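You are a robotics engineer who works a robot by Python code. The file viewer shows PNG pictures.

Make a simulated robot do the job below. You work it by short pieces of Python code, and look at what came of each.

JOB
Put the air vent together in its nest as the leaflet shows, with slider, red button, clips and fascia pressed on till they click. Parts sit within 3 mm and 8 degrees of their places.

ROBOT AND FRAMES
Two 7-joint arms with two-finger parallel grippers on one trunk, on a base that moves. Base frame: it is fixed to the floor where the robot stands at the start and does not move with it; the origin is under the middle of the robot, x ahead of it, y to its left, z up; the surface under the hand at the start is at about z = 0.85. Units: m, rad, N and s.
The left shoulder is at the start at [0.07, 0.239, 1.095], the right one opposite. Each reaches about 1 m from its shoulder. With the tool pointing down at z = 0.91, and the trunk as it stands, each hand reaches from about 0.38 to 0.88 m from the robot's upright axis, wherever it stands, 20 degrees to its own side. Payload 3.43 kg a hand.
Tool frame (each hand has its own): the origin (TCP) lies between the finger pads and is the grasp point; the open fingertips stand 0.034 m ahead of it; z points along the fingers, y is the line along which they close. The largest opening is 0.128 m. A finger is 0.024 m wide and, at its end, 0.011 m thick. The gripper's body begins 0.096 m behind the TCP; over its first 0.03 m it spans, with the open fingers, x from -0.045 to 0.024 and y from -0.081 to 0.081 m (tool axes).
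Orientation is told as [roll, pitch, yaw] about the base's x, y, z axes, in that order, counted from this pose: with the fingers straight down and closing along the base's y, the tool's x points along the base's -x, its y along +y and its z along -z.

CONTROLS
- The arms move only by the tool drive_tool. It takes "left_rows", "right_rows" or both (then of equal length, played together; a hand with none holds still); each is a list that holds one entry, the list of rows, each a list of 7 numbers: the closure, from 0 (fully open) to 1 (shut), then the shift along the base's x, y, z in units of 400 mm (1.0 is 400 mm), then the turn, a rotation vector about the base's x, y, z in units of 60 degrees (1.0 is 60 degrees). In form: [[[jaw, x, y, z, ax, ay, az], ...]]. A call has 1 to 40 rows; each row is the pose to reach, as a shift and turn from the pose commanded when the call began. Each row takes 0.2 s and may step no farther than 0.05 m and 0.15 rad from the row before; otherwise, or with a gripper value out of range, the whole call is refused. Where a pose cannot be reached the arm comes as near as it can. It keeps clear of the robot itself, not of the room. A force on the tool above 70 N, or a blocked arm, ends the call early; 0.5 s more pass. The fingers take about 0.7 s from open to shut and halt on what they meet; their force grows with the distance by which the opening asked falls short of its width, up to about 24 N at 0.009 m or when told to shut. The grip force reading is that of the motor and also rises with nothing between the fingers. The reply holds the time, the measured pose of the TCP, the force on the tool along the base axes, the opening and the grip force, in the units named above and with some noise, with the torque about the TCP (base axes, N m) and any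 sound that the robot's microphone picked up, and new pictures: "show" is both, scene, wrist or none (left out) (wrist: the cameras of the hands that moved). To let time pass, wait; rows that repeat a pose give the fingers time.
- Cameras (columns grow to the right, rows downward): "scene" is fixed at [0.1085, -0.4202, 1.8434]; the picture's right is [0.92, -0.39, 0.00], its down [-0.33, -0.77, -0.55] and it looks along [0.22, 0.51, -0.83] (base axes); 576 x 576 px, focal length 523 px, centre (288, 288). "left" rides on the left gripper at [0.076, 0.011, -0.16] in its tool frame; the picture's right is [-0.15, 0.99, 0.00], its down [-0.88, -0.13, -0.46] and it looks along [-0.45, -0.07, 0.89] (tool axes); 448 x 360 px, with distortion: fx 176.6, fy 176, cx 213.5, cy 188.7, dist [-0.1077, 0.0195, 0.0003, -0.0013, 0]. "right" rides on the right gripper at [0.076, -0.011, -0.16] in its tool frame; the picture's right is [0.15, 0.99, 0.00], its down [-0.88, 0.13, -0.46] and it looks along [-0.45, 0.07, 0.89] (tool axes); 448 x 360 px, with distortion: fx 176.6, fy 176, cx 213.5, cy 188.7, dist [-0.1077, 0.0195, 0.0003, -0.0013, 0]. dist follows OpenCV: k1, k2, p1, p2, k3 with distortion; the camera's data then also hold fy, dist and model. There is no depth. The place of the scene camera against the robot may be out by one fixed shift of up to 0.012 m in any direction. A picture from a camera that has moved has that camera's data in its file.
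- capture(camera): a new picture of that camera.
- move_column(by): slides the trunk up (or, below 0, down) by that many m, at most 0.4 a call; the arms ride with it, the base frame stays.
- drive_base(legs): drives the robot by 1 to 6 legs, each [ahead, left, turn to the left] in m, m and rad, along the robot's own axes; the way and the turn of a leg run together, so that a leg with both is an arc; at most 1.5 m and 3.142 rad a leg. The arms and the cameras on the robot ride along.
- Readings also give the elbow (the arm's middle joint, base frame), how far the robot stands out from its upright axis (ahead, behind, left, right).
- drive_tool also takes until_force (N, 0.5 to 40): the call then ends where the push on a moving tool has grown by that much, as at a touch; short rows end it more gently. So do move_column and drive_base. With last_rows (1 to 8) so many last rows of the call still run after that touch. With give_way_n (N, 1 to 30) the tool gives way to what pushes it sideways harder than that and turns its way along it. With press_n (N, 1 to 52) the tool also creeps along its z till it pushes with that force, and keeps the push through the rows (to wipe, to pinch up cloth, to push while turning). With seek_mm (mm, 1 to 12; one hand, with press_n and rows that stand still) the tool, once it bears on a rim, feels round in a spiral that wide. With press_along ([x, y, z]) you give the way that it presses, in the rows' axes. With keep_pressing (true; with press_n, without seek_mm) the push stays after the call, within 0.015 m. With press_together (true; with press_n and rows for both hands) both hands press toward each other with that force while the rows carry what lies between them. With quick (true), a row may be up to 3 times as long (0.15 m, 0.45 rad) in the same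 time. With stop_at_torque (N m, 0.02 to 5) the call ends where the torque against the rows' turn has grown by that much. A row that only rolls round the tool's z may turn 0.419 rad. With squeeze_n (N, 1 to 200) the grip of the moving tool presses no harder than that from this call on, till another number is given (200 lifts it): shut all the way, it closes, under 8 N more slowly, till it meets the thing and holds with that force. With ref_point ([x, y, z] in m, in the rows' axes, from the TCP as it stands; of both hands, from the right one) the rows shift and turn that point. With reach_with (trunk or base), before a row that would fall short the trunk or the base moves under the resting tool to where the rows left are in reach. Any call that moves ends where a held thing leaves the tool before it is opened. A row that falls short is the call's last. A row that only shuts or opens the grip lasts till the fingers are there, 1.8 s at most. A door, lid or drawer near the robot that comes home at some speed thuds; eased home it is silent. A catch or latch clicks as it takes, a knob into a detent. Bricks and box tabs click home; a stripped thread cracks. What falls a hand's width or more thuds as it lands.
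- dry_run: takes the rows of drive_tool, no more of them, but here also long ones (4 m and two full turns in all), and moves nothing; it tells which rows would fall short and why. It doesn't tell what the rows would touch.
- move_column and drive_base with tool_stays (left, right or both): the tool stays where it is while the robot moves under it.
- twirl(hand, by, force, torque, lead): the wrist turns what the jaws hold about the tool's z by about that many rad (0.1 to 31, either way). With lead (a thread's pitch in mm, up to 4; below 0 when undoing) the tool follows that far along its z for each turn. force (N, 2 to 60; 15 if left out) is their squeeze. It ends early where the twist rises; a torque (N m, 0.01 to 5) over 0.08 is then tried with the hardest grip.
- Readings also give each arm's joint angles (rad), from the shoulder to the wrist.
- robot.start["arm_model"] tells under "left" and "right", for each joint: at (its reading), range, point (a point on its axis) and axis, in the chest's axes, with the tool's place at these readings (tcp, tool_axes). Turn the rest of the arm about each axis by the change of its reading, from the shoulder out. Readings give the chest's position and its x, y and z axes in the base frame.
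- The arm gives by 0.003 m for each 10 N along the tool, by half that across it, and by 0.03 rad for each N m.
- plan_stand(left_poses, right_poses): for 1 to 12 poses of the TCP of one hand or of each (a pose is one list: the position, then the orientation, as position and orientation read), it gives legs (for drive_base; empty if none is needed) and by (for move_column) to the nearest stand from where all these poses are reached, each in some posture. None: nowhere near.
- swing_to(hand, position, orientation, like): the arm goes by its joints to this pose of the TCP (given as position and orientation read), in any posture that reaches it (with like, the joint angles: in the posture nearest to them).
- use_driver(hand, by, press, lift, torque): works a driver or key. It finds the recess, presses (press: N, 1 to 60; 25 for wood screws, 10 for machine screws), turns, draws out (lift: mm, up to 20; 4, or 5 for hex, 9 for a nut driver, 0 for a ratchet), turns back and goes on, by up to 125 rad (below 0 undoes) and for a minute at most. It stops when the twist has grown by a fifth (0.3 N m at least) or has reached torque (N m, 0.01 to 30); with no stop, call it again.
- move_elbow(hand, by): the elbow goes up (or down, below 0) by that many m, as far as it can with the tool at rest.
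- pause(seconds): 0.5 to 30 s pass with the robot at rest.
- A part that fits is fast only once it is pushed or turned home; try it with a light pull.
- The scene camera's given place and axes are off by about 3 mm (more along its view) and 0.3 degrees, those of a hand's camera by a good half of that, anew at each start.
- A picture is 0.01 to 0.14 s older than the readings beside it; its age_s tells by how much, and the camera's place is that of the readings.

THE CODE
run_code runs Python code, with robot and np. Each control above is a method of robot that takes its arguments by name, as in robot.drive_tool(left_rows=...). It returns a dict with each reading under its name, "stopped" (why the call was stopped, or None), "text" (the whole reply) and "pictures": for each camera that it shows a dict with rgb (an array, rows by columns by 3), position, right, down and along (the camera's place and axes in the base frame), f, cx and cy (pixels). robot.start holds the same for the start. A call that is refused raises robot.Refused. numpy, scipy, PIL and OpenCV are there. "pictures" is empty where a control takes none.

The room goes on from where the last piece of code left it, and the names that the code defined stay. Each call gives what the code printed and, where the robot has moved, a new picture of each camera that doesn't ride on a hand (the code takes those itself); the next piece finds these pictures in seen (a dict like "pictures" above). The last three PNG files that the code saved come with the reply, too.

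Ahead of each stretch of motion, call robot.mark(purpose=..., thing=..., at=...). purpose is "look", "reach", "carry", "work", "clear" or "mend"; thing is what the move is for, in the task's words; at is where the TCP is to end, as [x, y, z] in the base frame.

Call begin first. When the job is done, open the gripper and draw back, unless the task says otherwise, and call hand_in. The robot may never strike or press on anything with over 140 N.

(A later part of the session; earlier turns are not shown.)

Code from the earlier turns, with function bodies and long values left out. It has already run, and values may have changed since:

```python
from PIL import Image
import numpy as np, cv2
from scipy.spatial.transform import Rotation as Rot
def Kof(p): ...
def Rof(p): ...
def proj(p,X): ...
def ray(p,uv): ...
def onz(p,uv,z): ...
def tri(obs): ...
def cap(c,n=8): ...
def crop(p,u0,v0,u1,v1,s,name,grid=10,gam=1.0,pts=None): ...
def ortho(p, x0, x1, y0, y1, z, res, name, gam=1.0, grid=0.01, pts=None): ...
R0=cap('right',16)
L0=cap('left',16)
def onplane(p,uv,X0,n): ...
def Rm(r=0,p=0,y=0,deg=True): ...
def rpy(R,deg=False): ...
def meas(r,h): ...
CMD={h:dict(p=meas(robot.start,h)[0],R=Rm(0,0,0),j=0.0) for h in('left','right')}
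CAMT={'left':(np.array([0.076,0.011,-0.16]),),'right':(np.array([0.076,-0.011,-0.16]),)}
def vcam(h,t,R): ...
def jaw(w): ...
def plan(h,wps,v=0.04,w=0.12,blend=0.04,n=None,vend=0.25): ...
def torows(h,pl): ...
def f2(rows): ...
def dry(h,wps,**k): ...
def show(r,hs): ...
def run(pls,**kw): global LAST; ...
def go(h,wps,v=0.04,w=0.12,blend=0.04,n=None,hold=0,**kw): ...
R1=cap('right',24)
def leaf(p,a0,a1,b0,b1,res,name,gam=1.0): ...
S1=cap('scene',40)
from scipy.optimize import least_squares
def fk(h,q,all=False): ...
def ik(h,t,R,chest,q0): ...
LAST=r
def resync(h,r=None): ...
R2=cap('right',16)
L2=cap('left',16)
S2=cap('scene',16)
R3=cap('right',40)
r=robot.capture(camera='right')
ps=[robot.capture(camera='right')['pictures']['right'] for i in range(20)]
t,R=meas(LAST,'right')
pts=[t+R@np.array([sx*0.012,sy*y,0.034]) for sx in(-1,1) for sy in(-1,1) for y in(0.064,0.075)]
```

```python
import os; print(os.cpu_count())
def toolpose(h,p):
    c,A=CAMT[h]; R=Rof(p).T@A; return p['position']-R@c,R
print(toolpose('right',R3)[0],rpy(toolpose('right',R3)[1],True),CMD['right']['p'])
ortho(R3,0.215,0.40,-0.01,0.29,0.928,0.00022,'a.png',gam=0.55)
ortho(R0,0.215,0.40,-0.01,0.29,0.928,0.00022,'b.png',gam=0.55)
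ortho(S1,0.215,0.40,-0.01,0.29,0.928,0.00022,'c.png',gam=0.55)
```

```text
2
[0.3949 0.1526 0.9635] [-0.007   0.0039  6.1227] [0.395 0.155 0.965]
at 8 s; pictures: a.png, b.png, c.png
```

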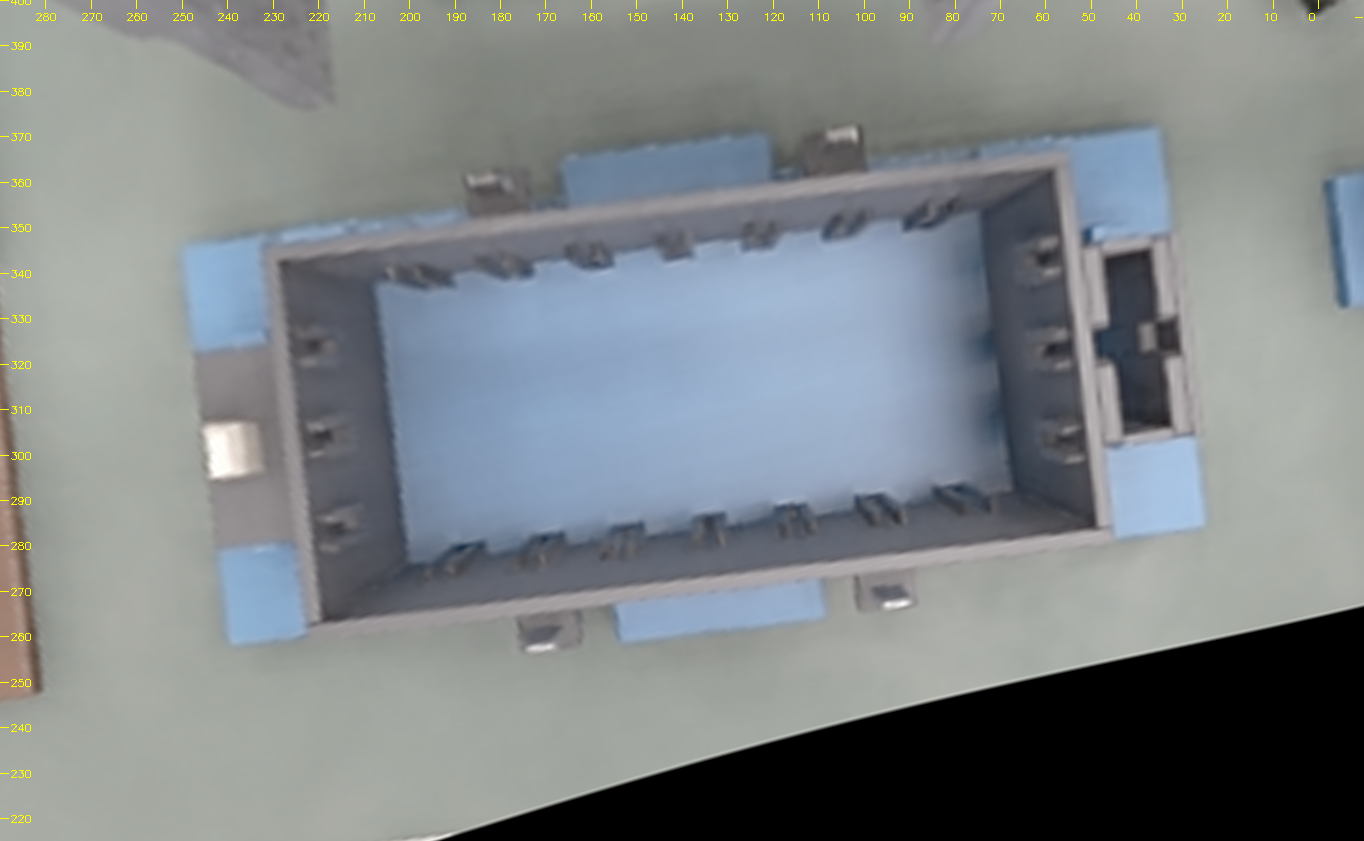

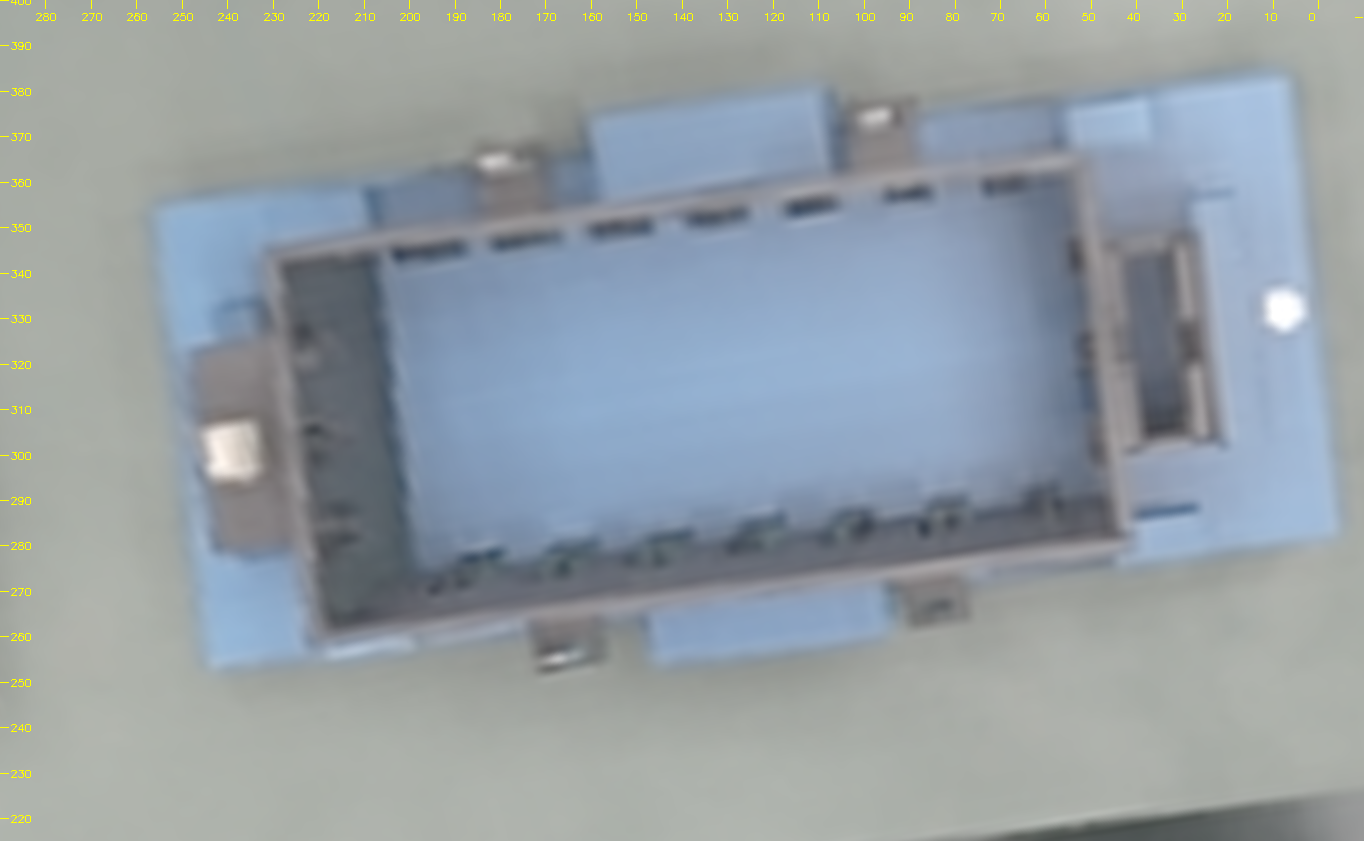

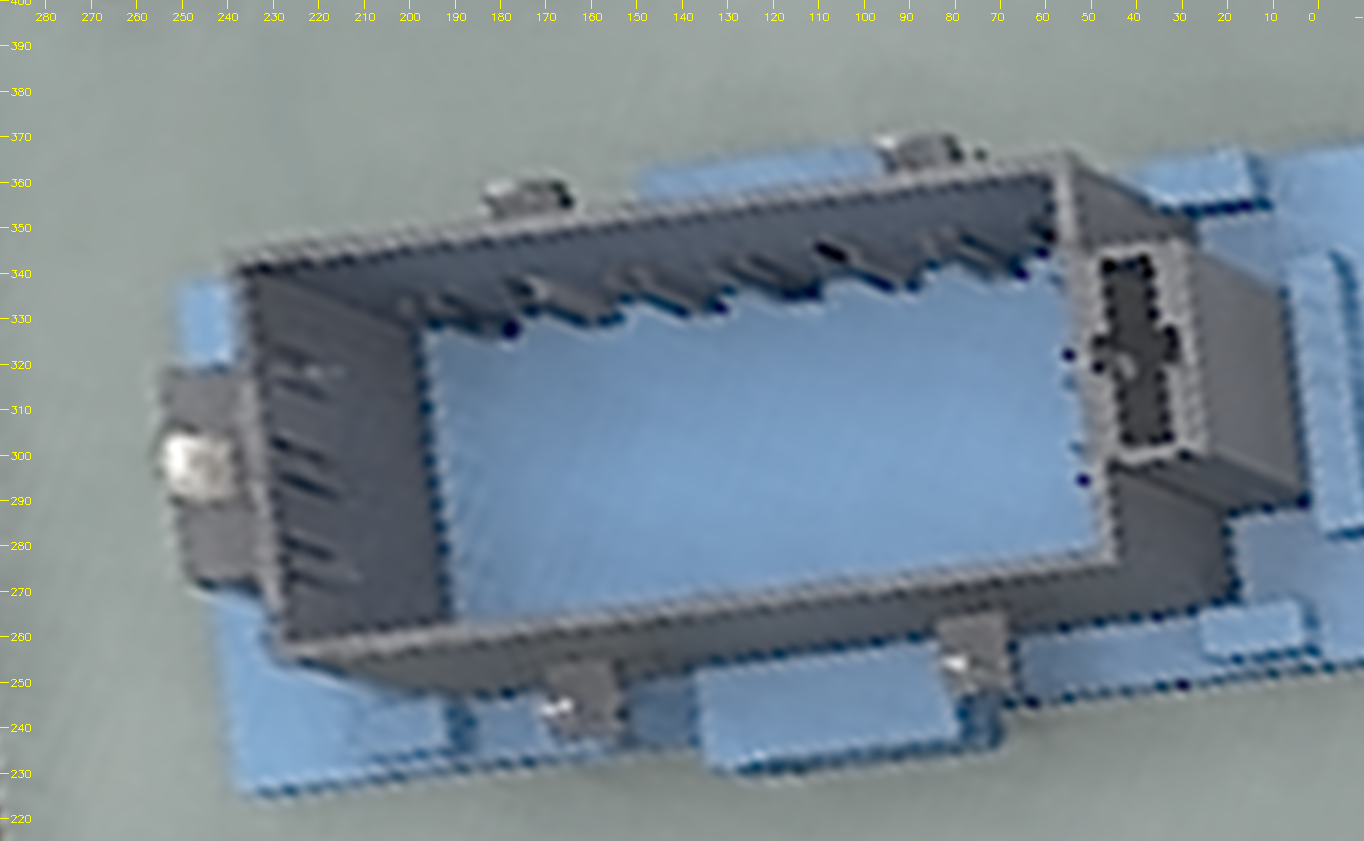

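```python
def planeview(p,O,ea,eb,a0,a1,b0,b1,res,name,gam=1.0,grid=0.01,lines=None,gain=1.0):
    # a grows to the right, b grows up
    A,B=np.meshgrid(np.arange(a0,a1,res),np.arange(b1,b0,-res))
    uv=proj(p,np.array(O)+A[...,None]*np.array(ea)+B[...,None]*np.array(eb)).astype(np.float32)
    a=(255*np.clip(gain*p['rgbf']/255,0,1)**gam).astype(np.uint8)
    im=cv2.remap(a,uv[...,0],uv[...,1],cv2.INTER_CUBIC)
    if grid:
        for k in range(int(np.ceil(b0/grid)),int(np.floor(b1/grid))+1):
            r=int(round((b1-k*grid)/res)); cv2.line(im,(0,r),(8,r),(255,255,0),1); cv2.putText(im,f'{k*grid*1000:.0f}',(10,r+4),0,0.4,(255,255,0),1)
        for k in range(int(np.ceil(a0/grid)),int(np.floor(a1/grid))+1):
            c=int(round((k*grid-a0)/res)); cv2.line(im,(c,0),(c,8),(255,255,0),1); cv2.putText(im,f'{k*grid*1000:.0f}',(c-10,20),0,0.4,(255,255,0),1)
    for l in lines or []:
        q=np.array([[(x-a0)/res,(b1-y)/res] for x,y in l]); cv2.polylines(im,[np.int32(q*16)],False,(255,0,255),1,cv2.LINE_AA,4)
    if name: Image.fromarray(im).save(name)
    return im
def save(name,ims,ax=1):
    o=1-ax; m=max(i.shape[o] for i in ims)
    ims=[np.pad(i,[(0,m-i.shape[0]) if o==0 else (0,4),(0,m-i.shape[1]) if o==1 else (0,4),(0,0)]) for i in ims]
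    Image.fromarray(np.concatenate(ims,ax)).save(name)
t,R=toolpose('right',R1)
O=t+R@np.array([0.012,0,0.034])
save('a.png',[planeview(R1,O,R[:,1],-R[:,2],a,a+0.05,-0.01,0.1,0.00012,None,gam=0.5,grid=0.005) for a in(-0.105,0.055)])
t,R=toolpose('right',R3)
O=t+R@np.array([0.012,0,0.034])
save('b.png',[planeview(R3,O,R[:,1],-R[:,2],a,a+0.05,-0.01,0.1,0.00012,None,gam=0.7,grid=0.005) for a in(-0.105,0.055)])
```

```text
at 8 s; pictures: a.png, b.png
```

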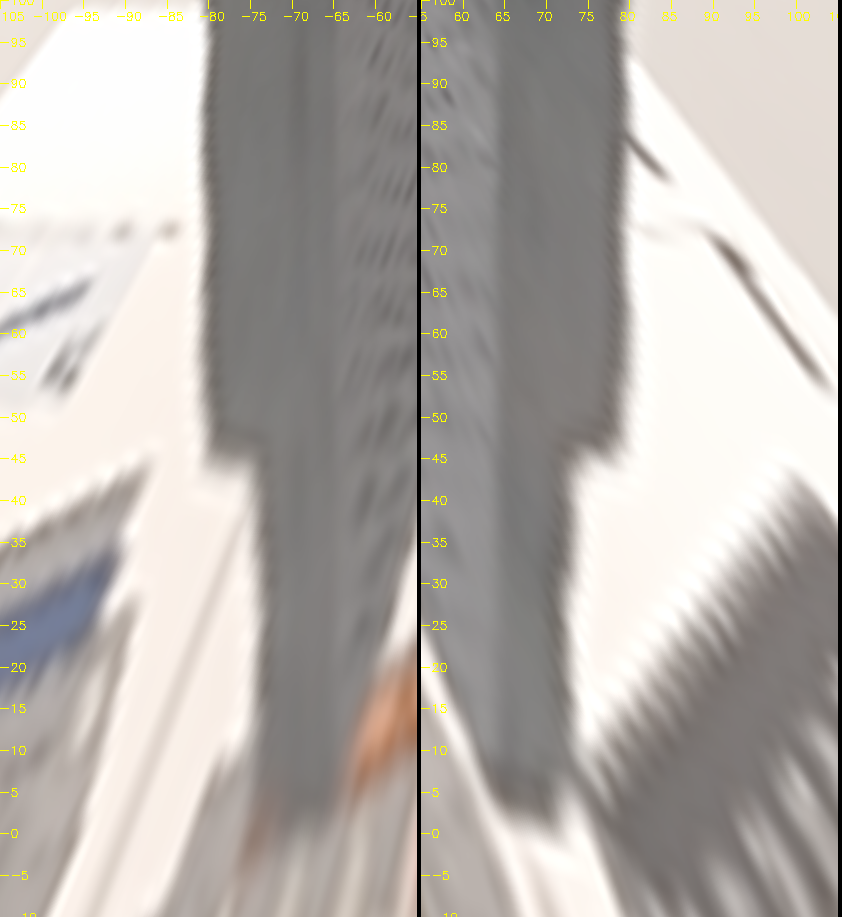

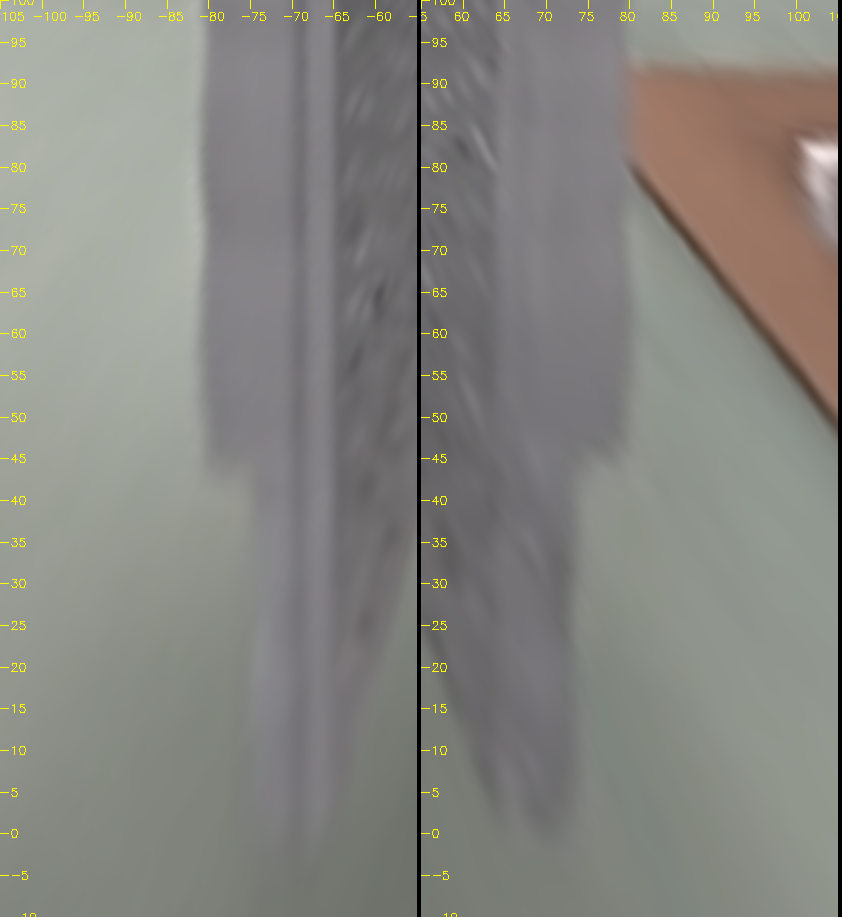

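```python
print('v1 top near',tri([(R3,(403.6,80.3)),(R0,(354.2,65.6))]),'far',tri([(R3,(375.2,142.2)),(R0,(345.3,102.6))]))
print('v1 bot near',tri([(R3,(382.7,82.5)),(R0,(345.2,67.3))]),'far',tri([(R3,(360,138.2)),(R0,(337.2,102))]))
print('pin',tri([(R3,(386.5,126.8)),(R0,(349.6,92.4))]))
chest=np.array(LAST['chest position'])
for t in[(0.275,0.385,0.98),(0.305,0.21,0.9),(0.315,0.07,0.9),(0.26,0.53,0.9)]:
    q,e=ik('left',np.array(t),Rm(0,0,3),chest,np.array([1.8,0.7,-1.4,2.2,1.7,-1.7,1.0])); print(t,q.round(2),round(e,3),(fk('left',q,1)[2][3]+chest).round(2))
qL,e=ik('left',np.array((0.275,0.385,0.98)),Rm(0,0,3),chest,np.array([1.8,0.7,-1.4,2.2,1.7,-1.7,1.0]))
q0=np.array(LAST['left_joint angles'])
for s in np.linspace(0,1,6):
    p,Rt,pts=fk('left',q0+(qL-q0)*s,1); print((p+chest).round(3),rpy(Rt,True).round(),(pts[3]+chest).round(2))
```

```text
v1 top near (array([0.2246, 0.3624, 0.8863]), [array([ 0.1, -0.4]), array([-0. ,  0.2])]) far (array([0.3054, 0.3734, 0.8863]), [array([ 0.3, -0.2]), array([-0.1,  0.2])])
v1 bot near (array([0.2252, 0.3599, 0.8581]), [array([ 0.2, -0.6]), array([-0. ,  0.4])]) far (array([0.3063, 0.3663, 0.8637]), [array([ 0.4, -0.3]), array([-0.2,  0.2])])
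pin (array([0.2823, 0.3701, 0.8931]), [array([ 0.2, -0.3]), array([-0.1,  0.2])])
(0.275, 0.385, 0.98) [ 1.78  1.3  -1.42  2.27  1.85 -1.8   1.06] 0.0 [0.08 0.64 1.13]
(0.305, 0.21, 0.9) [ 1.63  0.85 -1.51  2.32  1.68 -1.62  1.52] 0.0 [0.24 0.54 1.12]
(0.315, 0.07, 0.9) [ 1.64  0.48 -1.53  2.18  1.67 -1.6   1.76] 0.0 [0.33 0.41 1.12]
(0.26, 0.53, 0.9) [ 1.66  1.6  -1.54  2.12  1.64 -1.68  0.58] 0.0 [-0.05  0.67  1.1 ]
[0.281 0.612 1.162] [ 0. -0.  0.] [-0.05  0.61  1.31]
[0.233 0.624 1.09 ] [-6.  1. 10.] [-0.09  0.64  1.24]
[0.228 0.588 1.021] [-10.   4.  14.] [-0.09  0.66  1.17]
[0.247 0.52  0.979] [-12.   5.  12.] [-0.05  0.67  1.11]
[0.268 0.444 0.968] [-9.  4.  7.] [0.01 0.66 1.1 ]
[0.275 0.385 0.98 ] [0. 0. 3.] [0.08 0.64 1.13]
at 8 s; pictures: none, as the robot has not moved
```

```python
def sync(h):
    p=robot.capture(camera=h)['pictures'][h]; t,R=toolpose(h,p); CMD[h]['p']=t; CMD[h]['R']=R; return t,R
PAIRS={'left':[],'right':[]}
def logpair(h):
    p=robot.capture(camera=h)['pictures'][h]; t,R=meas(LAST,h); PAIRS[h].append((t,R,p['position'].copy(),Rof(p)))
PAIRS['right']+=[(*meas(robot.start,'right'),R0['position'],Rof(R0)),(*meas(LAST,'right'),R3['position'],Rof(R3))]
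PAIRS['left']+=[(*meas(robot.start,'left'),L0['position'],Rof(L0)),(*meas(LAST,'left'),L2['position'],Rof(L2))]
sync('right')
t=[0.37,-0.15,1.0]
robot.mark(purpose='reach',thing='link bar',at=t)
r=go('right',[([0.40,0.08,1.01],None,0),(t,Rm(0,0,1.5),jaw(0.07))],blend=0.08); logpair('right');logpair('left')
t=[0.268,0.372,1.0]
qL,e=ik('left',np.array(t),Rm(0,0,6),chest,qL)
robot.mark(purpose='reach',thing='rear vane 1',at=t)
r=robot.swing_to(hand='left',position=t,orientation=[0,0,float(np.radians(6))],like=[float(x) for x in qL]); LAST=r
sync('left'); show(r,['left']); print(r['left_joint angles']); logpair('right');logpair('left')
R4=cap('right',30);L4=cap('left',30);S4=cap('scene',30)
for n,p in(('a',R4),('b',L4)): crop(p,0,0,448,260,2.8,n+'.png',grid=50)
```

```text
right p [ 0.3711 -0.1498  1.0026] rpy [-0.1 -0.1  1.6] err mm [1.1 0.2 2.6] F [-0.6, -0.4, -0.5] M [-0.02, 0.0, 0.02] w 0.0697 g 0.0 elb [0.2843, -0.4735, 1.1786]
   None ['clock: 10.3', "right joints allow a turn about the tool's z of: [5.236, -1.222]"]
left p [0.2679 0.3719 1.0008] rpy [0.2 0.  6.1] err mm [ 0.2 -0.7 -0.2] F [-0.5, 0.1, -0.1] M [-0.03, 0.0, -0.03] w 0.128 g 0.1 elb [0.0866, 0.6376, 1.1349]
   None ['clock: 16.2']
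[1.765, 1.269, -1.325, 2.295, 1.906, -1.85, 1.187]
at 16 s; pictures: scene, a.png, b.png
```

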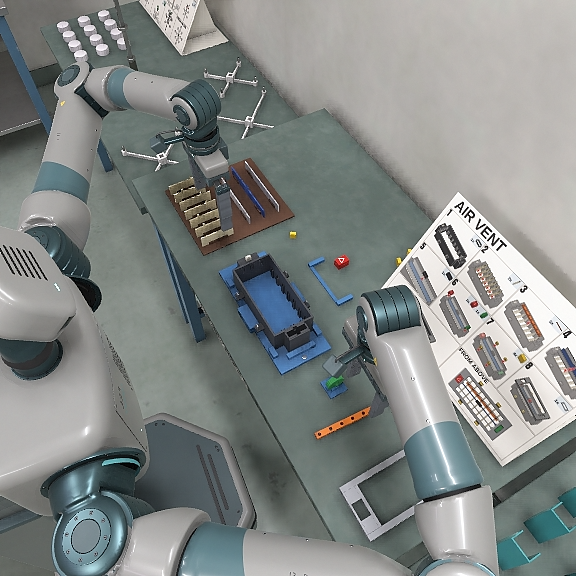

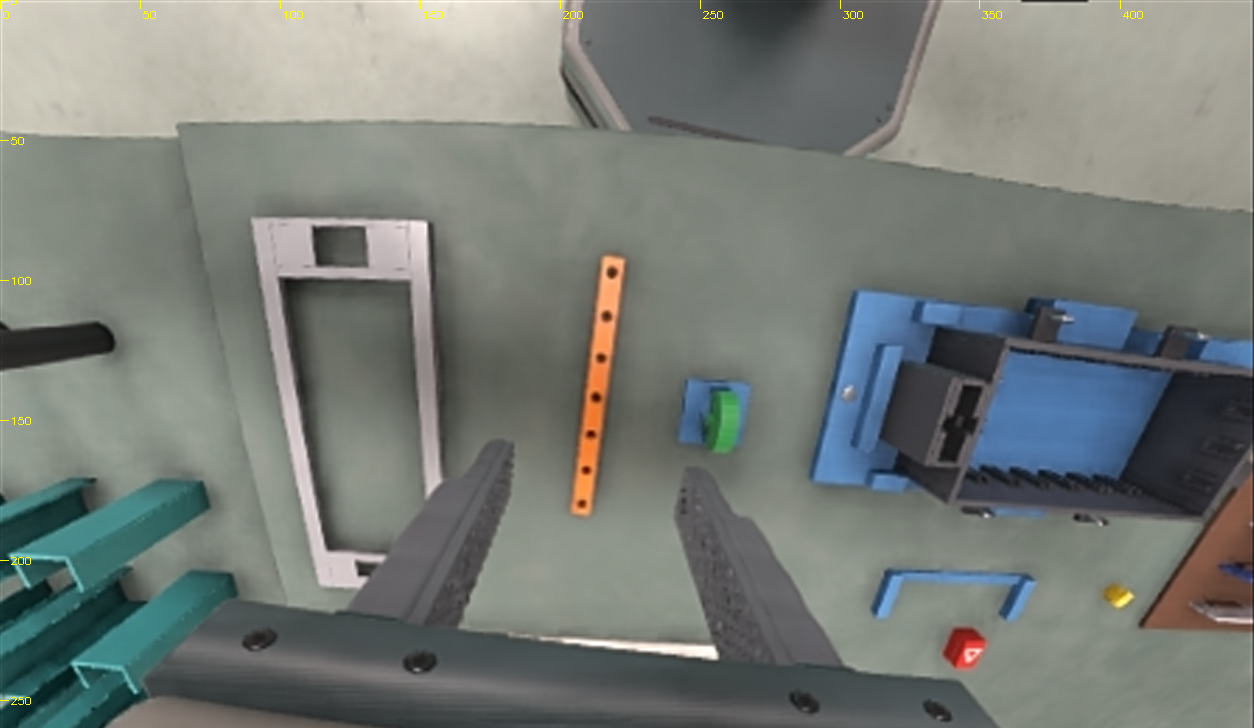

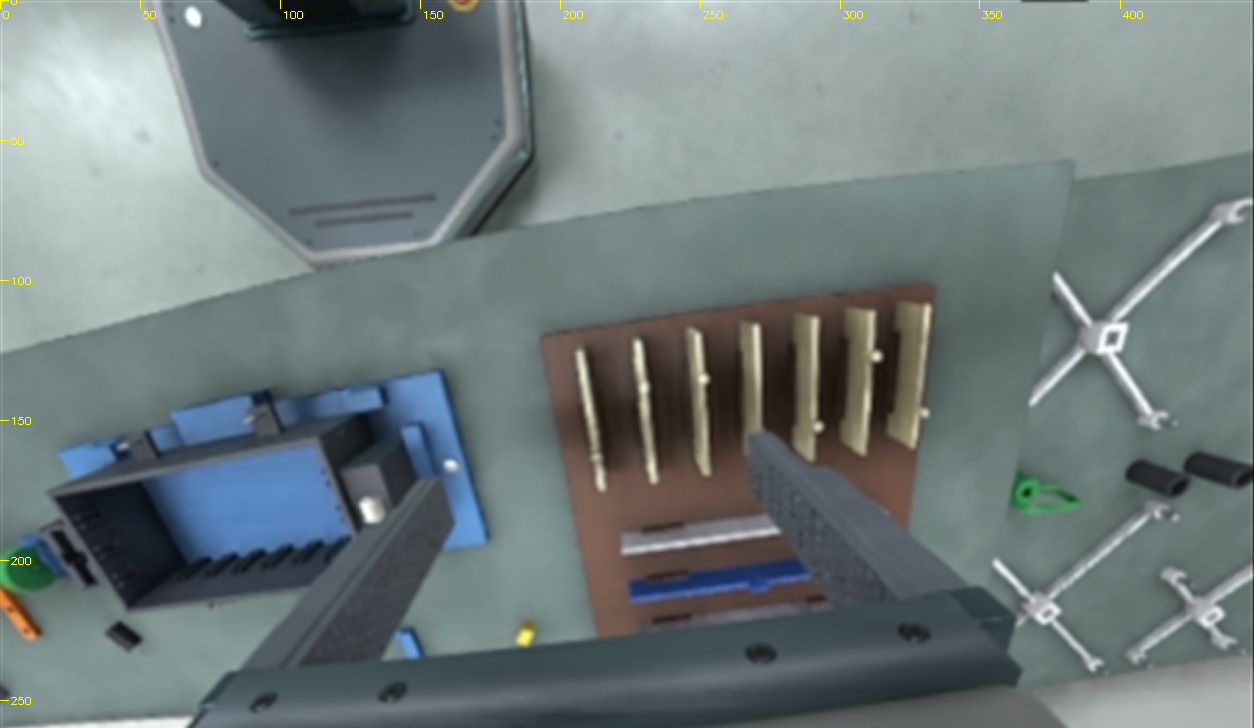

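```python
from scipy.ndimage import map_coordinates, gaussian_filter
for h in PAIRS:
    cs=np.array([R.T@(c-t) for t,R,c,A in PAIRS[h]]); print(h,cs.mean(0),cs.std(0))
    As=Rot.from_matrix([A@R for t,R,c,A in PAIRS[h]]).mean().as_matrix(); print(As)
print('rim',[tri(o) for o in[[(R3,(129.5,33.5)),(R0,(213,57)),(R4,(358.5,120))],[(R3,(132,127.5)),(R0,(212.3,104)),(R4,(339,179))]]])
print('plate',[tri(o) for o in[[(R3,(108.5,33)),(R0,(190.2,55.2)),(R4,(305.3,103.7))],[(R3,(113.5,129)),(R0,(190.6,109)),(R4,(290,171))],[(R3,(332,69)),(R0,(313.8,63.3)),(L4,(157.3,132))],[(R3,(306,153)),(R0,(304,114.6)),(L4,(174,193.5))]]])
print('tray',[tri(o) for o in[[(R3,(371.5,72.5)),(R0,(337.5,62.8)),(L4,(193.7,120))],[(L4,(333.5,102)),(L2,(192.5,97)),(L0,(181.5,32))],[(R3,(405.5,225.5)),(R0,(383,163)),(L2,(218,186)),(L0,(211.2,140.3))]]])
crop(L4,10,110,190,230,7,'a.png',gam=0.7);crop(L4,185,90,345,235,8,'b.png');crop(R4,280,90,448,230,7,'c.png',gam=0.7)
```

```text
left [ 0.0748  0.0107 -0.1587] [0.0003 0.0006 0.0009]
[[-0.1455  0.9894  0.0003]
 [-0.881  -0.1295 -0.455 ]
 [-0.4501 -0.0665  0.8905]]
right [ 0.0758 -0.0112 -0.1585] [0.0004 0.0006 0.0007]
[[ 0.1463  0.9892 -0.0023]
 [-0.8804  0.1292 -0.4562]
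 [-0.451   0.0688  0.8898]]
rim [(array([0.2771, 0.0396, 0.917 ]), [array([ 0.2, -1.7]), array([-0. ,  0.1]), array([-0.6,  0.9])]), (array([0.3671, 0.0514, 0.9191]), [array([ 0.2, -1.5]), array([ 0.2, -0.2]), array([-0.6,  1.2])])]
plate [(array([ 0.2693, -0.0153,  0.8558]), [array([ 0.1, -1.2]), array([-0.1,  0.5]), array([-0.1,  0.2])]), (array([ 0.3883, -0.0011,  0.8581]), [array([ 0.1, -2.1]), array([0.2, 0.2]), array([-0.4,  1.3])]), (array([0.2348, 0.2785, 0.8563]), [array([ 0.1, -0.5]), array([0. , 0.6]), array([-0.3, -0.4])]), (array([0.3535, 0.2917, 0.859 ]), [array([-0.5, -0.6]), array([0.4, 0.3]), array([-0.1,  0.1])])]
tray [(array([0.2186, 0.3409, 0.8515]), [array([-0.2,  0.2]), array([0.2, 0.5]), array([-0.5, -0.8])]), (array([0.1947, 0.5769, 0.8508]), [array([-0.4,  0.1]), array([0.5, 0.5]), array([-0.4, -0.8])]), (array([0.4376, 0.6046, 0.8555]), [array([-0.5,  0.3]), array([-0.1,  0.3]), array([0.3, 0.5]), array([-0.4, -1.3])])]
at 16 s; pictures: a.png, b.png, c.png
```

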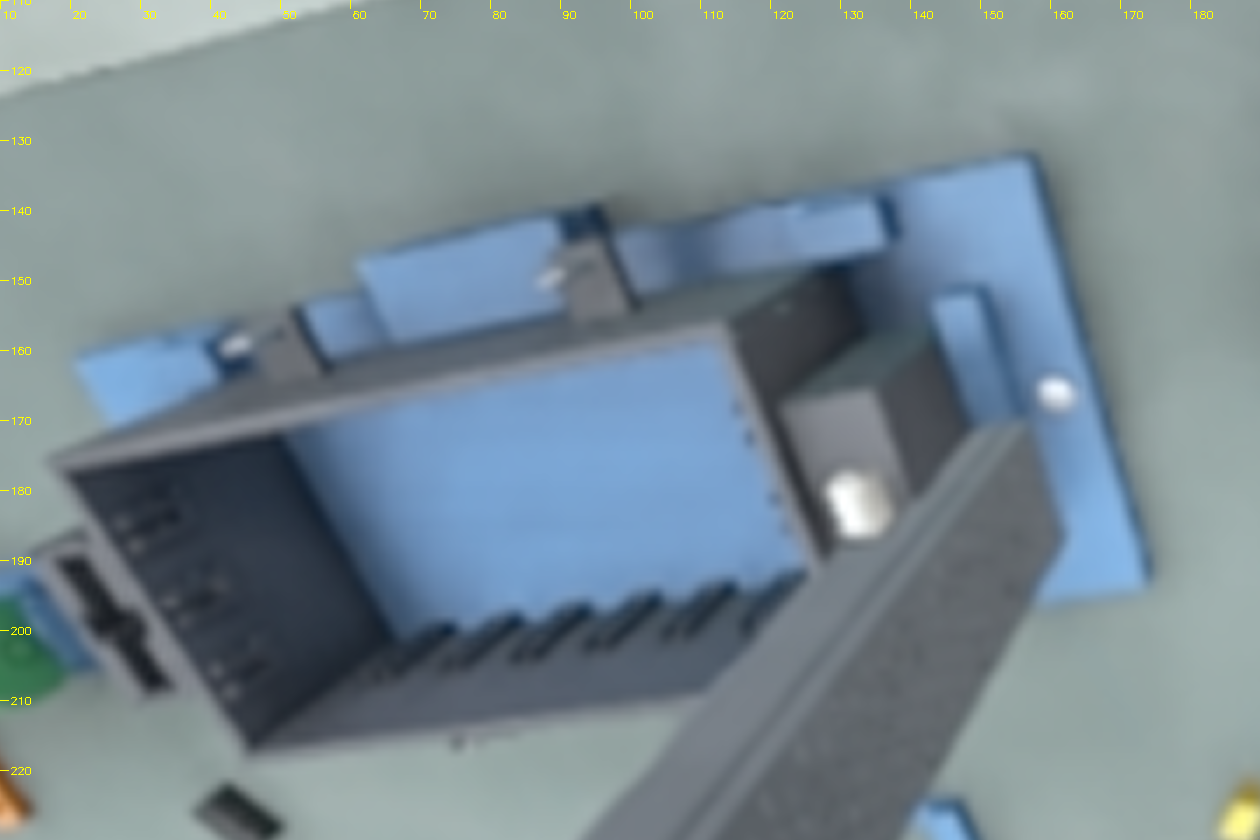

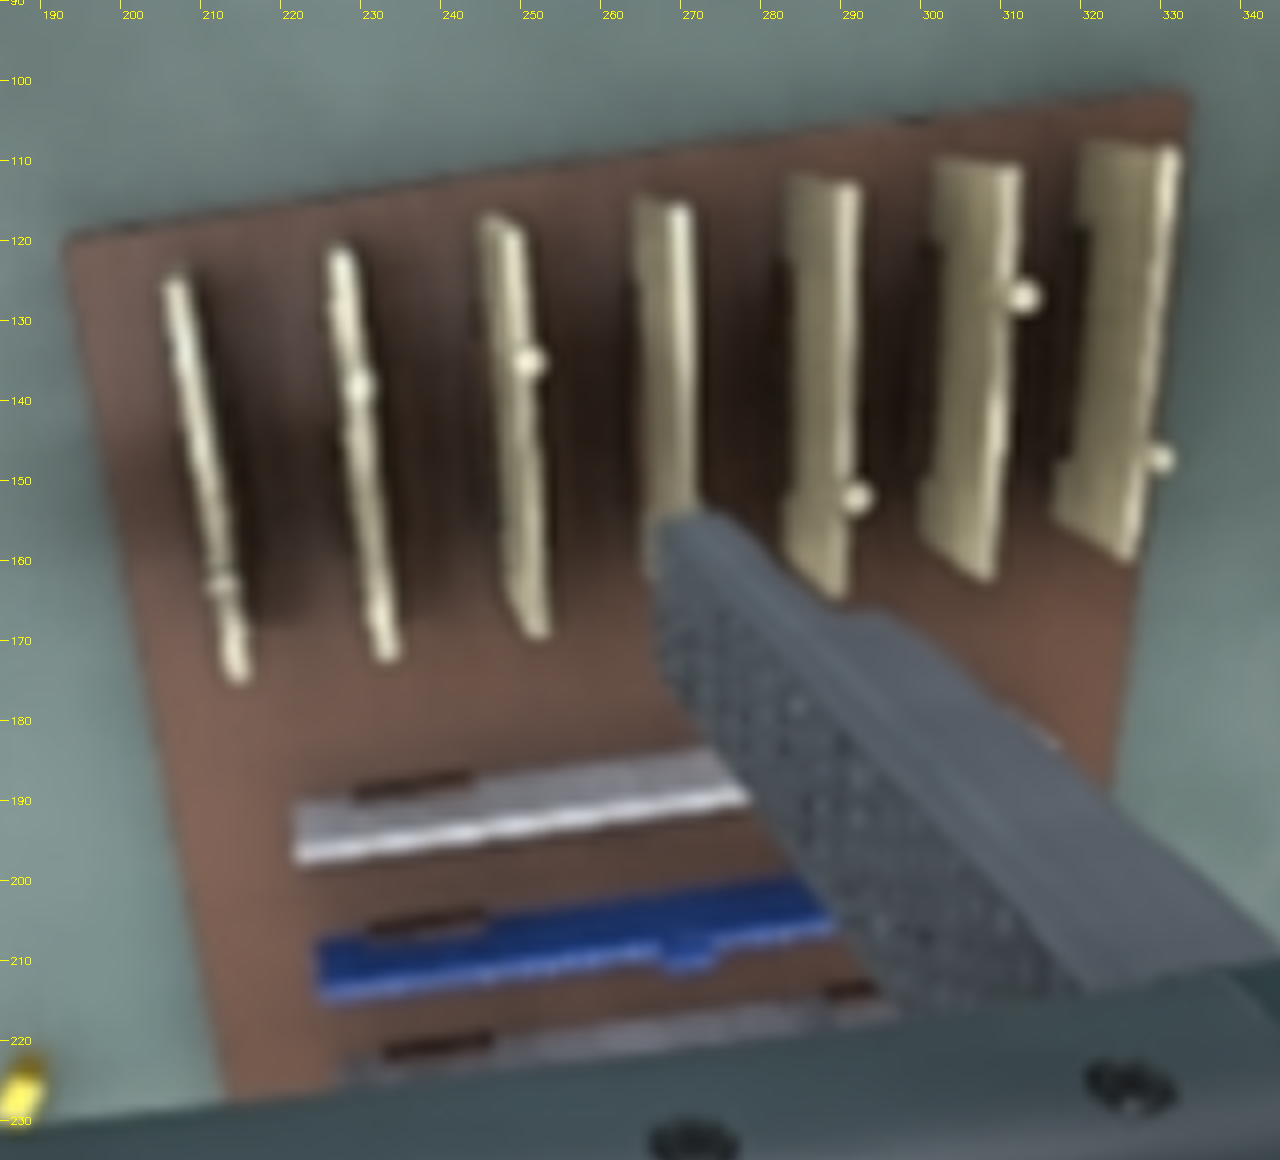

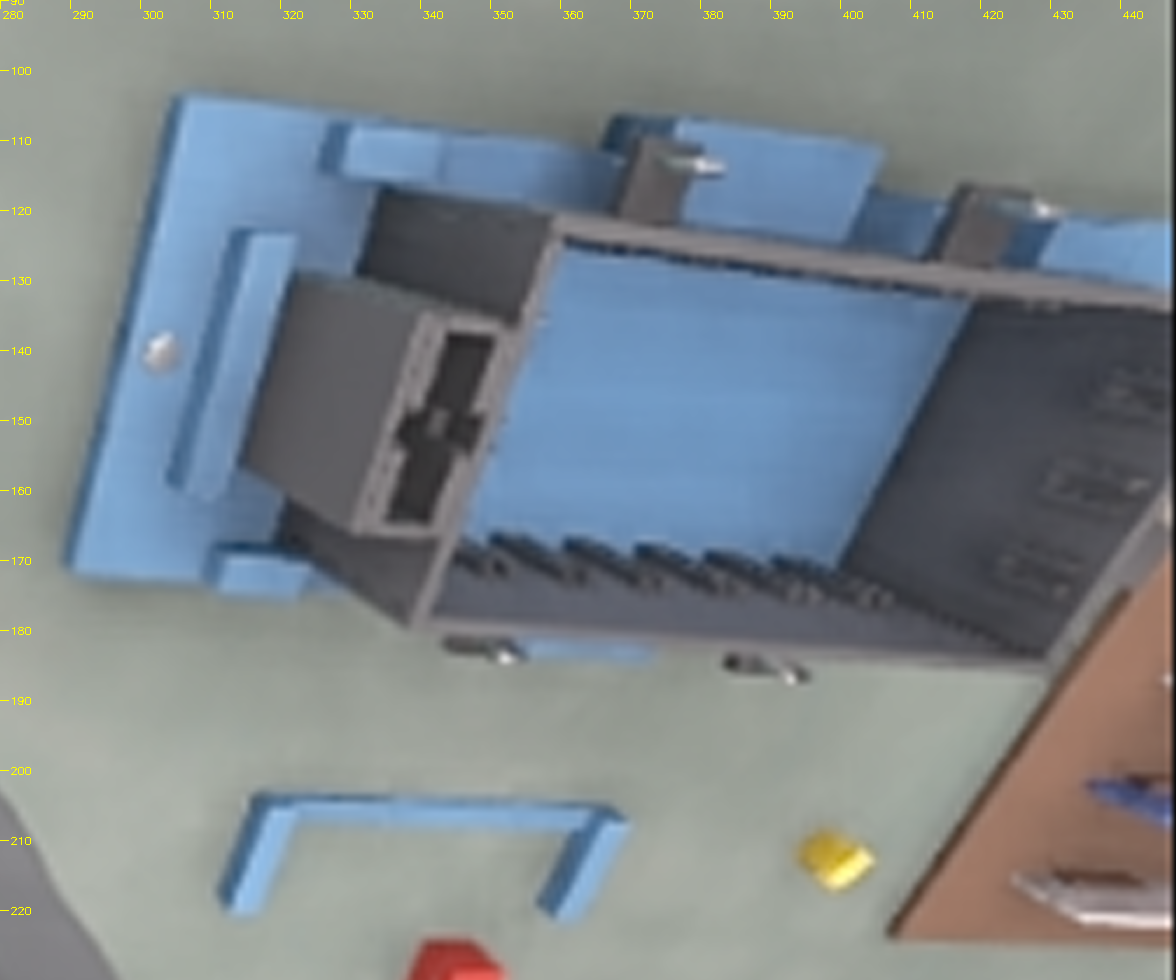

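```python
CAMT['left']=(np.array([0.0755,0.0111,-0.1588]),Rof(dict(right=[-0.1457,0.9893,0],down=[-0.881,-0.1297,-0.455],along=[-0.4502,-0.0663,0.8905])))
CAMT['right']=(np.array([0.0755,-0.0111,-0.1588]),Rof(dict(right=[0.1457,0.9893,0],down=[-0.881,0.1297,-0.455],along=[-0.4502,0.0663,0.8905])))
CAL={c:np.zeros(6) for c in('left','right','scene')}   # shift (mm) and turn (deg) in camera axes
def fix(p,c,d=None,e=None):
    d=CAL[c] if d is None else d
    if e is not None: d=d+e
    M=Rof(p); q=dict(p); q['position']=p['position']+M.T@d[:3]*1e-3
    M2=Rot.from_rotvec(np.radians(d[3:])).as_matrix().T@M
    q.update(right=M2[0],down=M2[1],along=M2[2]); return q
def Rz(a): a=np.radians(a); return np.array([[np.cos(a),-np.sin(a),0],[np.sin(a),np.cos(a),0],[0,0,1.]])
def rect(cx,cy,yaw,x0,x1,y0,y1,z):  # mm in, m out ; edges: near(-x), left(+y), far(+x), right(-y)
    c=np.array([[x0,y0,z],[x0,y1,z],[x1,y1,z],[x1,y0,z]],float)@Rz(yaw).T+[cx,cy,0]; c=c/1000
    return [(c[i],c[(i+1)%4]) for i in range(4)]
def measure_edge(p,A,B,s0=0.05,s1=0.95,rng=2.0,step=5.0,kind='edge',minq=4):
    img=p['rgbf']; L=np.linalg.norm(proj(p,A)-proj(p,B))*(s1-s0); n=int(np.clip(L/step,1,30)); out=[]
    offs=np.arange(-rng-2,rng+2.01,0.25)
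    for k in range(n):
        ss=s0+(s1-s0)*(k+np.linspace(0.05,0.95,7))/n
        uv=proj(p,A+ss[:,None]*(B-A)); d=uv[-1]-uv[0]; d/=np.linalg.norm(d); nr=np.array([-d[1],d[0]])
        if uv.min()<4 or uv[:,0].max()>img.shape[1]-5 or uv[:,1].max()>img.shape[0]-5: continue
        G=(uv[:,None,:]+offs[None,:,None]*nr).astype(np.float32)
        if 'cf' not in p: p['cf']=np.sqrt(img/255).astype(np.float32)*255 if False else img.astype(np.float32)
        pr=cv2.remap(p['cf'],G[...,0],G[...,1],cv2.INTER_CUBIC).mean(0)
        if kind=='edge': g=np.linalg.norm(gaussian_filter(pr,(1.5,0),order=(1,0)),axis=1)*4
        else: g=-gaussian_filter(pr.sum(1),3.0,order=2)*16
        c=[i for i in range(8,len(offs)-8) if g[i]>=g[i-1] and g[i]>g[i+1] and g[i]>minq]
        if not c: continue
        i=max(c,key=lambda i:g[i]*np.exp(-0.5*(offs[i]/(0.6*rng))**2))
        o=offs[i]+0.25*0.5*(g[i-1]-g[i+1])/(g[i-1]-2*g[i]+g[i+1])
        out.append(uv[3]+o*nr)
    return np.array(out).reshape(-1,2)
def camrays(p,uv):
    n=cv2.undistortPointsIter(np.asarray(uv,float).reshape(-1,1,2),Kof(p),np.asarray(p.get('dist',np.zeros(5)),float),None,None,(3,100,1e-9)).reshape(-1,2)
    return np.c_[n,np.ones(len(n))]
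def lineres(p,A,B,cr):
    n=Rof(p)@np.cross(A-p['position'],B-p['position']); n/=np.linalg.norm(n[:2]); return cr@n*p['f']
G=dict(hx=311.3,hy=138.0,hyaw=6.4,zr=918.5,zf=857,a=45,b=93,ai=42,bi=90,pa=60,pb0=-148,pb1=148,px=0,tx=328,ty=473,tyaw=6,ta=122,tb=119,tz=853)
def model(g):
    E={}
    for nm,es in(('ro',rect(g['hx'],g['hy'],g['hyaw'],-g['a'],g['a'],-g['b'],g['b'],g['zr'])),
                 ('ri',rect(g['hx'],g['hy'],g['hyaw'],-g['ai'],g['ai'],-g['bi'],g['bi'],g['zr'])),
                 ('fl',rect(g['hx'],g['hy'],g['hyaw'],-g['ai'],g['ai'],-g['bi'],g['bi'],g['zf'])),
                 ('pl',rect(g['hx'],g['hy'],g['hyaw'],g['px']-g['pa'],g['px']+g['pa'],g['pb0'],g['pb1'],g['zf'])),
                 ('tr',rect(g['tx'],g['ty'],g['tyaw'],-g['ta'],g['ta'],-g['tb'],g['tb'],g['tz']))):
        for s,e in zip('NLFR',es): E[nm+s]=e
    return E
def overlay(p,edges,box,s,name,gam=0.7,dots=None):
    im=crop(p,*box,s,None,gam=gam)
    for A,B in edges:
        q=(proj(p,A+np.linspace(0,1,20)[:,None]*(B-A))-box[:2])*s
        if np.abs(q).max()<2e4: cv2.polylines(im,[np.int32(q*16)],False,(255,0,255),1,cv2.LINE_AA,4)
    if dots is not None:
        for d in dots: cv2.circle(im,tuple(np.int32((d-box[:2])*s*16)),24,(0,255,0),-1,cv2.LINE_AA,4)
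    if name: Image.fromarray(im).save(name)
    return im
VIEWS={'R0':(R0,'right'),'R3':(R3,'right'),'R4':(R4,'right'),'L0':(L0,'left'),'L2':(L2,'left'),'L4':(L4,'left'),'S':(S4,'scene')}
# start with hand-picked corners
CO=[('roN',0,'R3',(129.5,33.5)),('roN',0,'R0',(213,57)),('roN',0,'R4',(358.7,120.3)),('roN',0,'L4',(16.5,176)),('roN',0,'S',(274.2,335.7)),
('roR',0,'R3',(132,127.5)),('roR',0,'R0',(212.3,104)),('roR',0,'R4',(339,179.5)),('roR',0,'S',(312.7,316.3)),('roR',0,'L4',(45,217.8)),
('roL',0,'R3',(315.5,65)),('roL',0,'R0',(302.3,63.5)),('roL',0,'L4',(113.8,155.8)),('roL',0,'S',(232,268.5)),
('roF',0,'R3',(292,148)),('roF',0,'R0',(296,108)),('roF',0,'S',(268,253.5)),
('plN',0,'R3',(108.5,33)),('plN',0,'R0',(190.2,55.2)),('plN',0,'R4',(305.8,103.5)),('plN',0,'L4',(20.5,162)),('plN',0,'S',(281.3,373.3)),
('plR',0,'R3',(113.5,129)),('plR',0,'R0',(190.6,109)),('plR',0,'R4',(290.5,171.8)),('plR',0,'S',(330.8,347.5)),
('plL',0,'R3',(332,69)),('plL',0,'R0',(313.8,63.3)),('plL',0,'L4',(157,131.8)),('plL',0,'S',(218,270.8)),
('plF',0,'R3',(306,153)),('plF',0,'R0',(304,114.6)),('plF',0,'L4',(173.3,194.3)),
('trN',0,'R3',(371.5,72.5)),('trN',0,'R0',(337.5,62.8)),('trN',0,'L4',(193,120)),('trN',0,'S',(203.2,254.5)),
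('trL',0,'L4',(334,101.3)),('trL',0,'L2',(192.5,97)),('trL',0,'L0',(181.5,32)),('trL',0,'S',(164.3,190.8)),
('trF',0,'R3',(405.5,225.5)),('trF',0,'R0',(383,163)),('trF',0,'L2',(218,186)),('trF',0,'L0',(211.2,140.3)),('trF',0,'S',(249.7,157.2)),
('trR',0,'R0',(314.5,158.5)),('trR',0,'R4',(407.5,223.8)),('trR',0,'S',(294.3,215.3)),('trR',0,'L0',(129.5,162.3))]
keys=list(G)
def unpack(x): return dict(zip(keys,x[:len(keys)])),{c:x[len(keys)+6*i:len(keys)+6*i+6] for i,c in enumerate(CAL)}
SIG={'left':np.array([1.7,1.7,1.7,.25,.25,.2]),'right':np.array([1.7,1.7,1.7,.25,.25,.2]),'scene':np.array([8,8,8,.3,.3,.3])}
def f(x,verbose=False):
    g,cal=unpack(x);E=model(g);V={k:fix(p,c,cal[c]) for k,(p,c) in VIEWS.items()};r=[]
    for e,i,v,uv in CO:
        d=proj(V[v],E[e][i])-uv; r+=list(d/0.4)
        if verbose: print(e,v,d.round(1),end='; ')
    for c in cal: r+=list(cal[c]/SIG[c])
    r+=[(g['a']-g['ai']-3),(g['b']-g['bi']-3)]
    return np.array(r)
s=least_squares(f,np.r_[list(G.values()),np.zeros(18)],loss='soft_l1'); G,cal=unpack(s.x); print({k:round(v,2) for k,v in G.items()},cal); f(s.x,True);
```

```text
{'hx': np.float64(311.56), 'hy': np.float64(139.15), 'hyaw': np.float64(6.42), 'zr': np.float64(917.19), 'zf': np.float64(857.06), 'a': np.float64(44.84), 'b': np.float64(93.68), 'ai': np.float64(41.84), 'bi': np.float64(90.68), 'pa': np.float64(59.79), 'pb0': np.float64(-147.34), 'pb1': np.float64(147.22), 'px': np.float64(0.33), 'tx': np.float64(330.06), 'ty': np.float64(473.62), 'tyaw': np.float64(6.32), 'ta': np.float64(124.17), 'tb': np.float64(119.64), 'tz': np.float64(851.96)} {'left': array([ 0.9725,  0.9727, -1.0312,  0.1222, -0.0305,  0.0475]), 'right': array([ 0.6493, -1.8045,  0.4231, -0.1203, -0.2182,  0.4404]), 'scene': array([-1.6845,  9.2083,  1.0431,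  0.045 ,  0.2533,  0.294 ])}
roN R3 [-0.   0.6]; roN R0 [-0.   0.5]; roN R4 [0.5 0.6]; roN L4 [-0.  -0.5]; roN S [-0.2  0.1]; roR R3 [ 0.1 -0.5]; roR R0 [-0.3 -0.2]; roR R4 [-0.7 -0.3]; roR S [-0.2  0.2]; roR L4 [0.2 0.8]; roL R3 [ 0.7 -0.8]; roL R0 [0.7 0.1]; roL L4 [-0.1  0.2]; roL S [-0.   0.9]; roF R3 [-0.1  0. ]; roF R0 [-0.6  0.2]; roF S [ 0.3 -0.5]; plN R3 [-0.7 -0.1]; plN R0 [-0.3  0.5]; plN R4 [0.6 0.1]; plN L4 [-0.1 -0.6]; plN S [-0.1  0.1]; plR R3 [ 0.5 -1. ]; plR R0 [0.2 0.4]; plR R4 [-0.3  0.1]; plR S [ 0.1 -0.4]; plL R3 [ 0.1 -0.2]; plL R0 [0.  0.2]; plL L4 [-0.1  0.7]; plL S [0.2 0.1]; plF R3 [-0.9 -0.1]; plF R0 [0.2 0.1]; plF L4 [ 0.9 -0.7]; trN R3 [0.  0.1]; trN R0 [ 0.2 -0.2]; trN L4 [-0.1  0.1]; trN S [-0.   0.1]; trL L4 [-0.3  0.1]; trL L2 [0.9 0.1]; trL L0 [-0.1 -1.1]; trL S [ 0.1 -0.4]; trF R3 [-0.9 -0.4]; trF R0 [-0.1 -0.3]; trF L2 [0.7 0.7]; trF L0 [ 0.1 -0.5]; trF S [0.1 0.1]; trR R0 [0.  0.2]; trR R4 [0.3 0.1]; trR S [-0.2 -0.1]; trR L0 [-0.4  0.3];
at 16 s; pictures: none, as the robot has not moved
```

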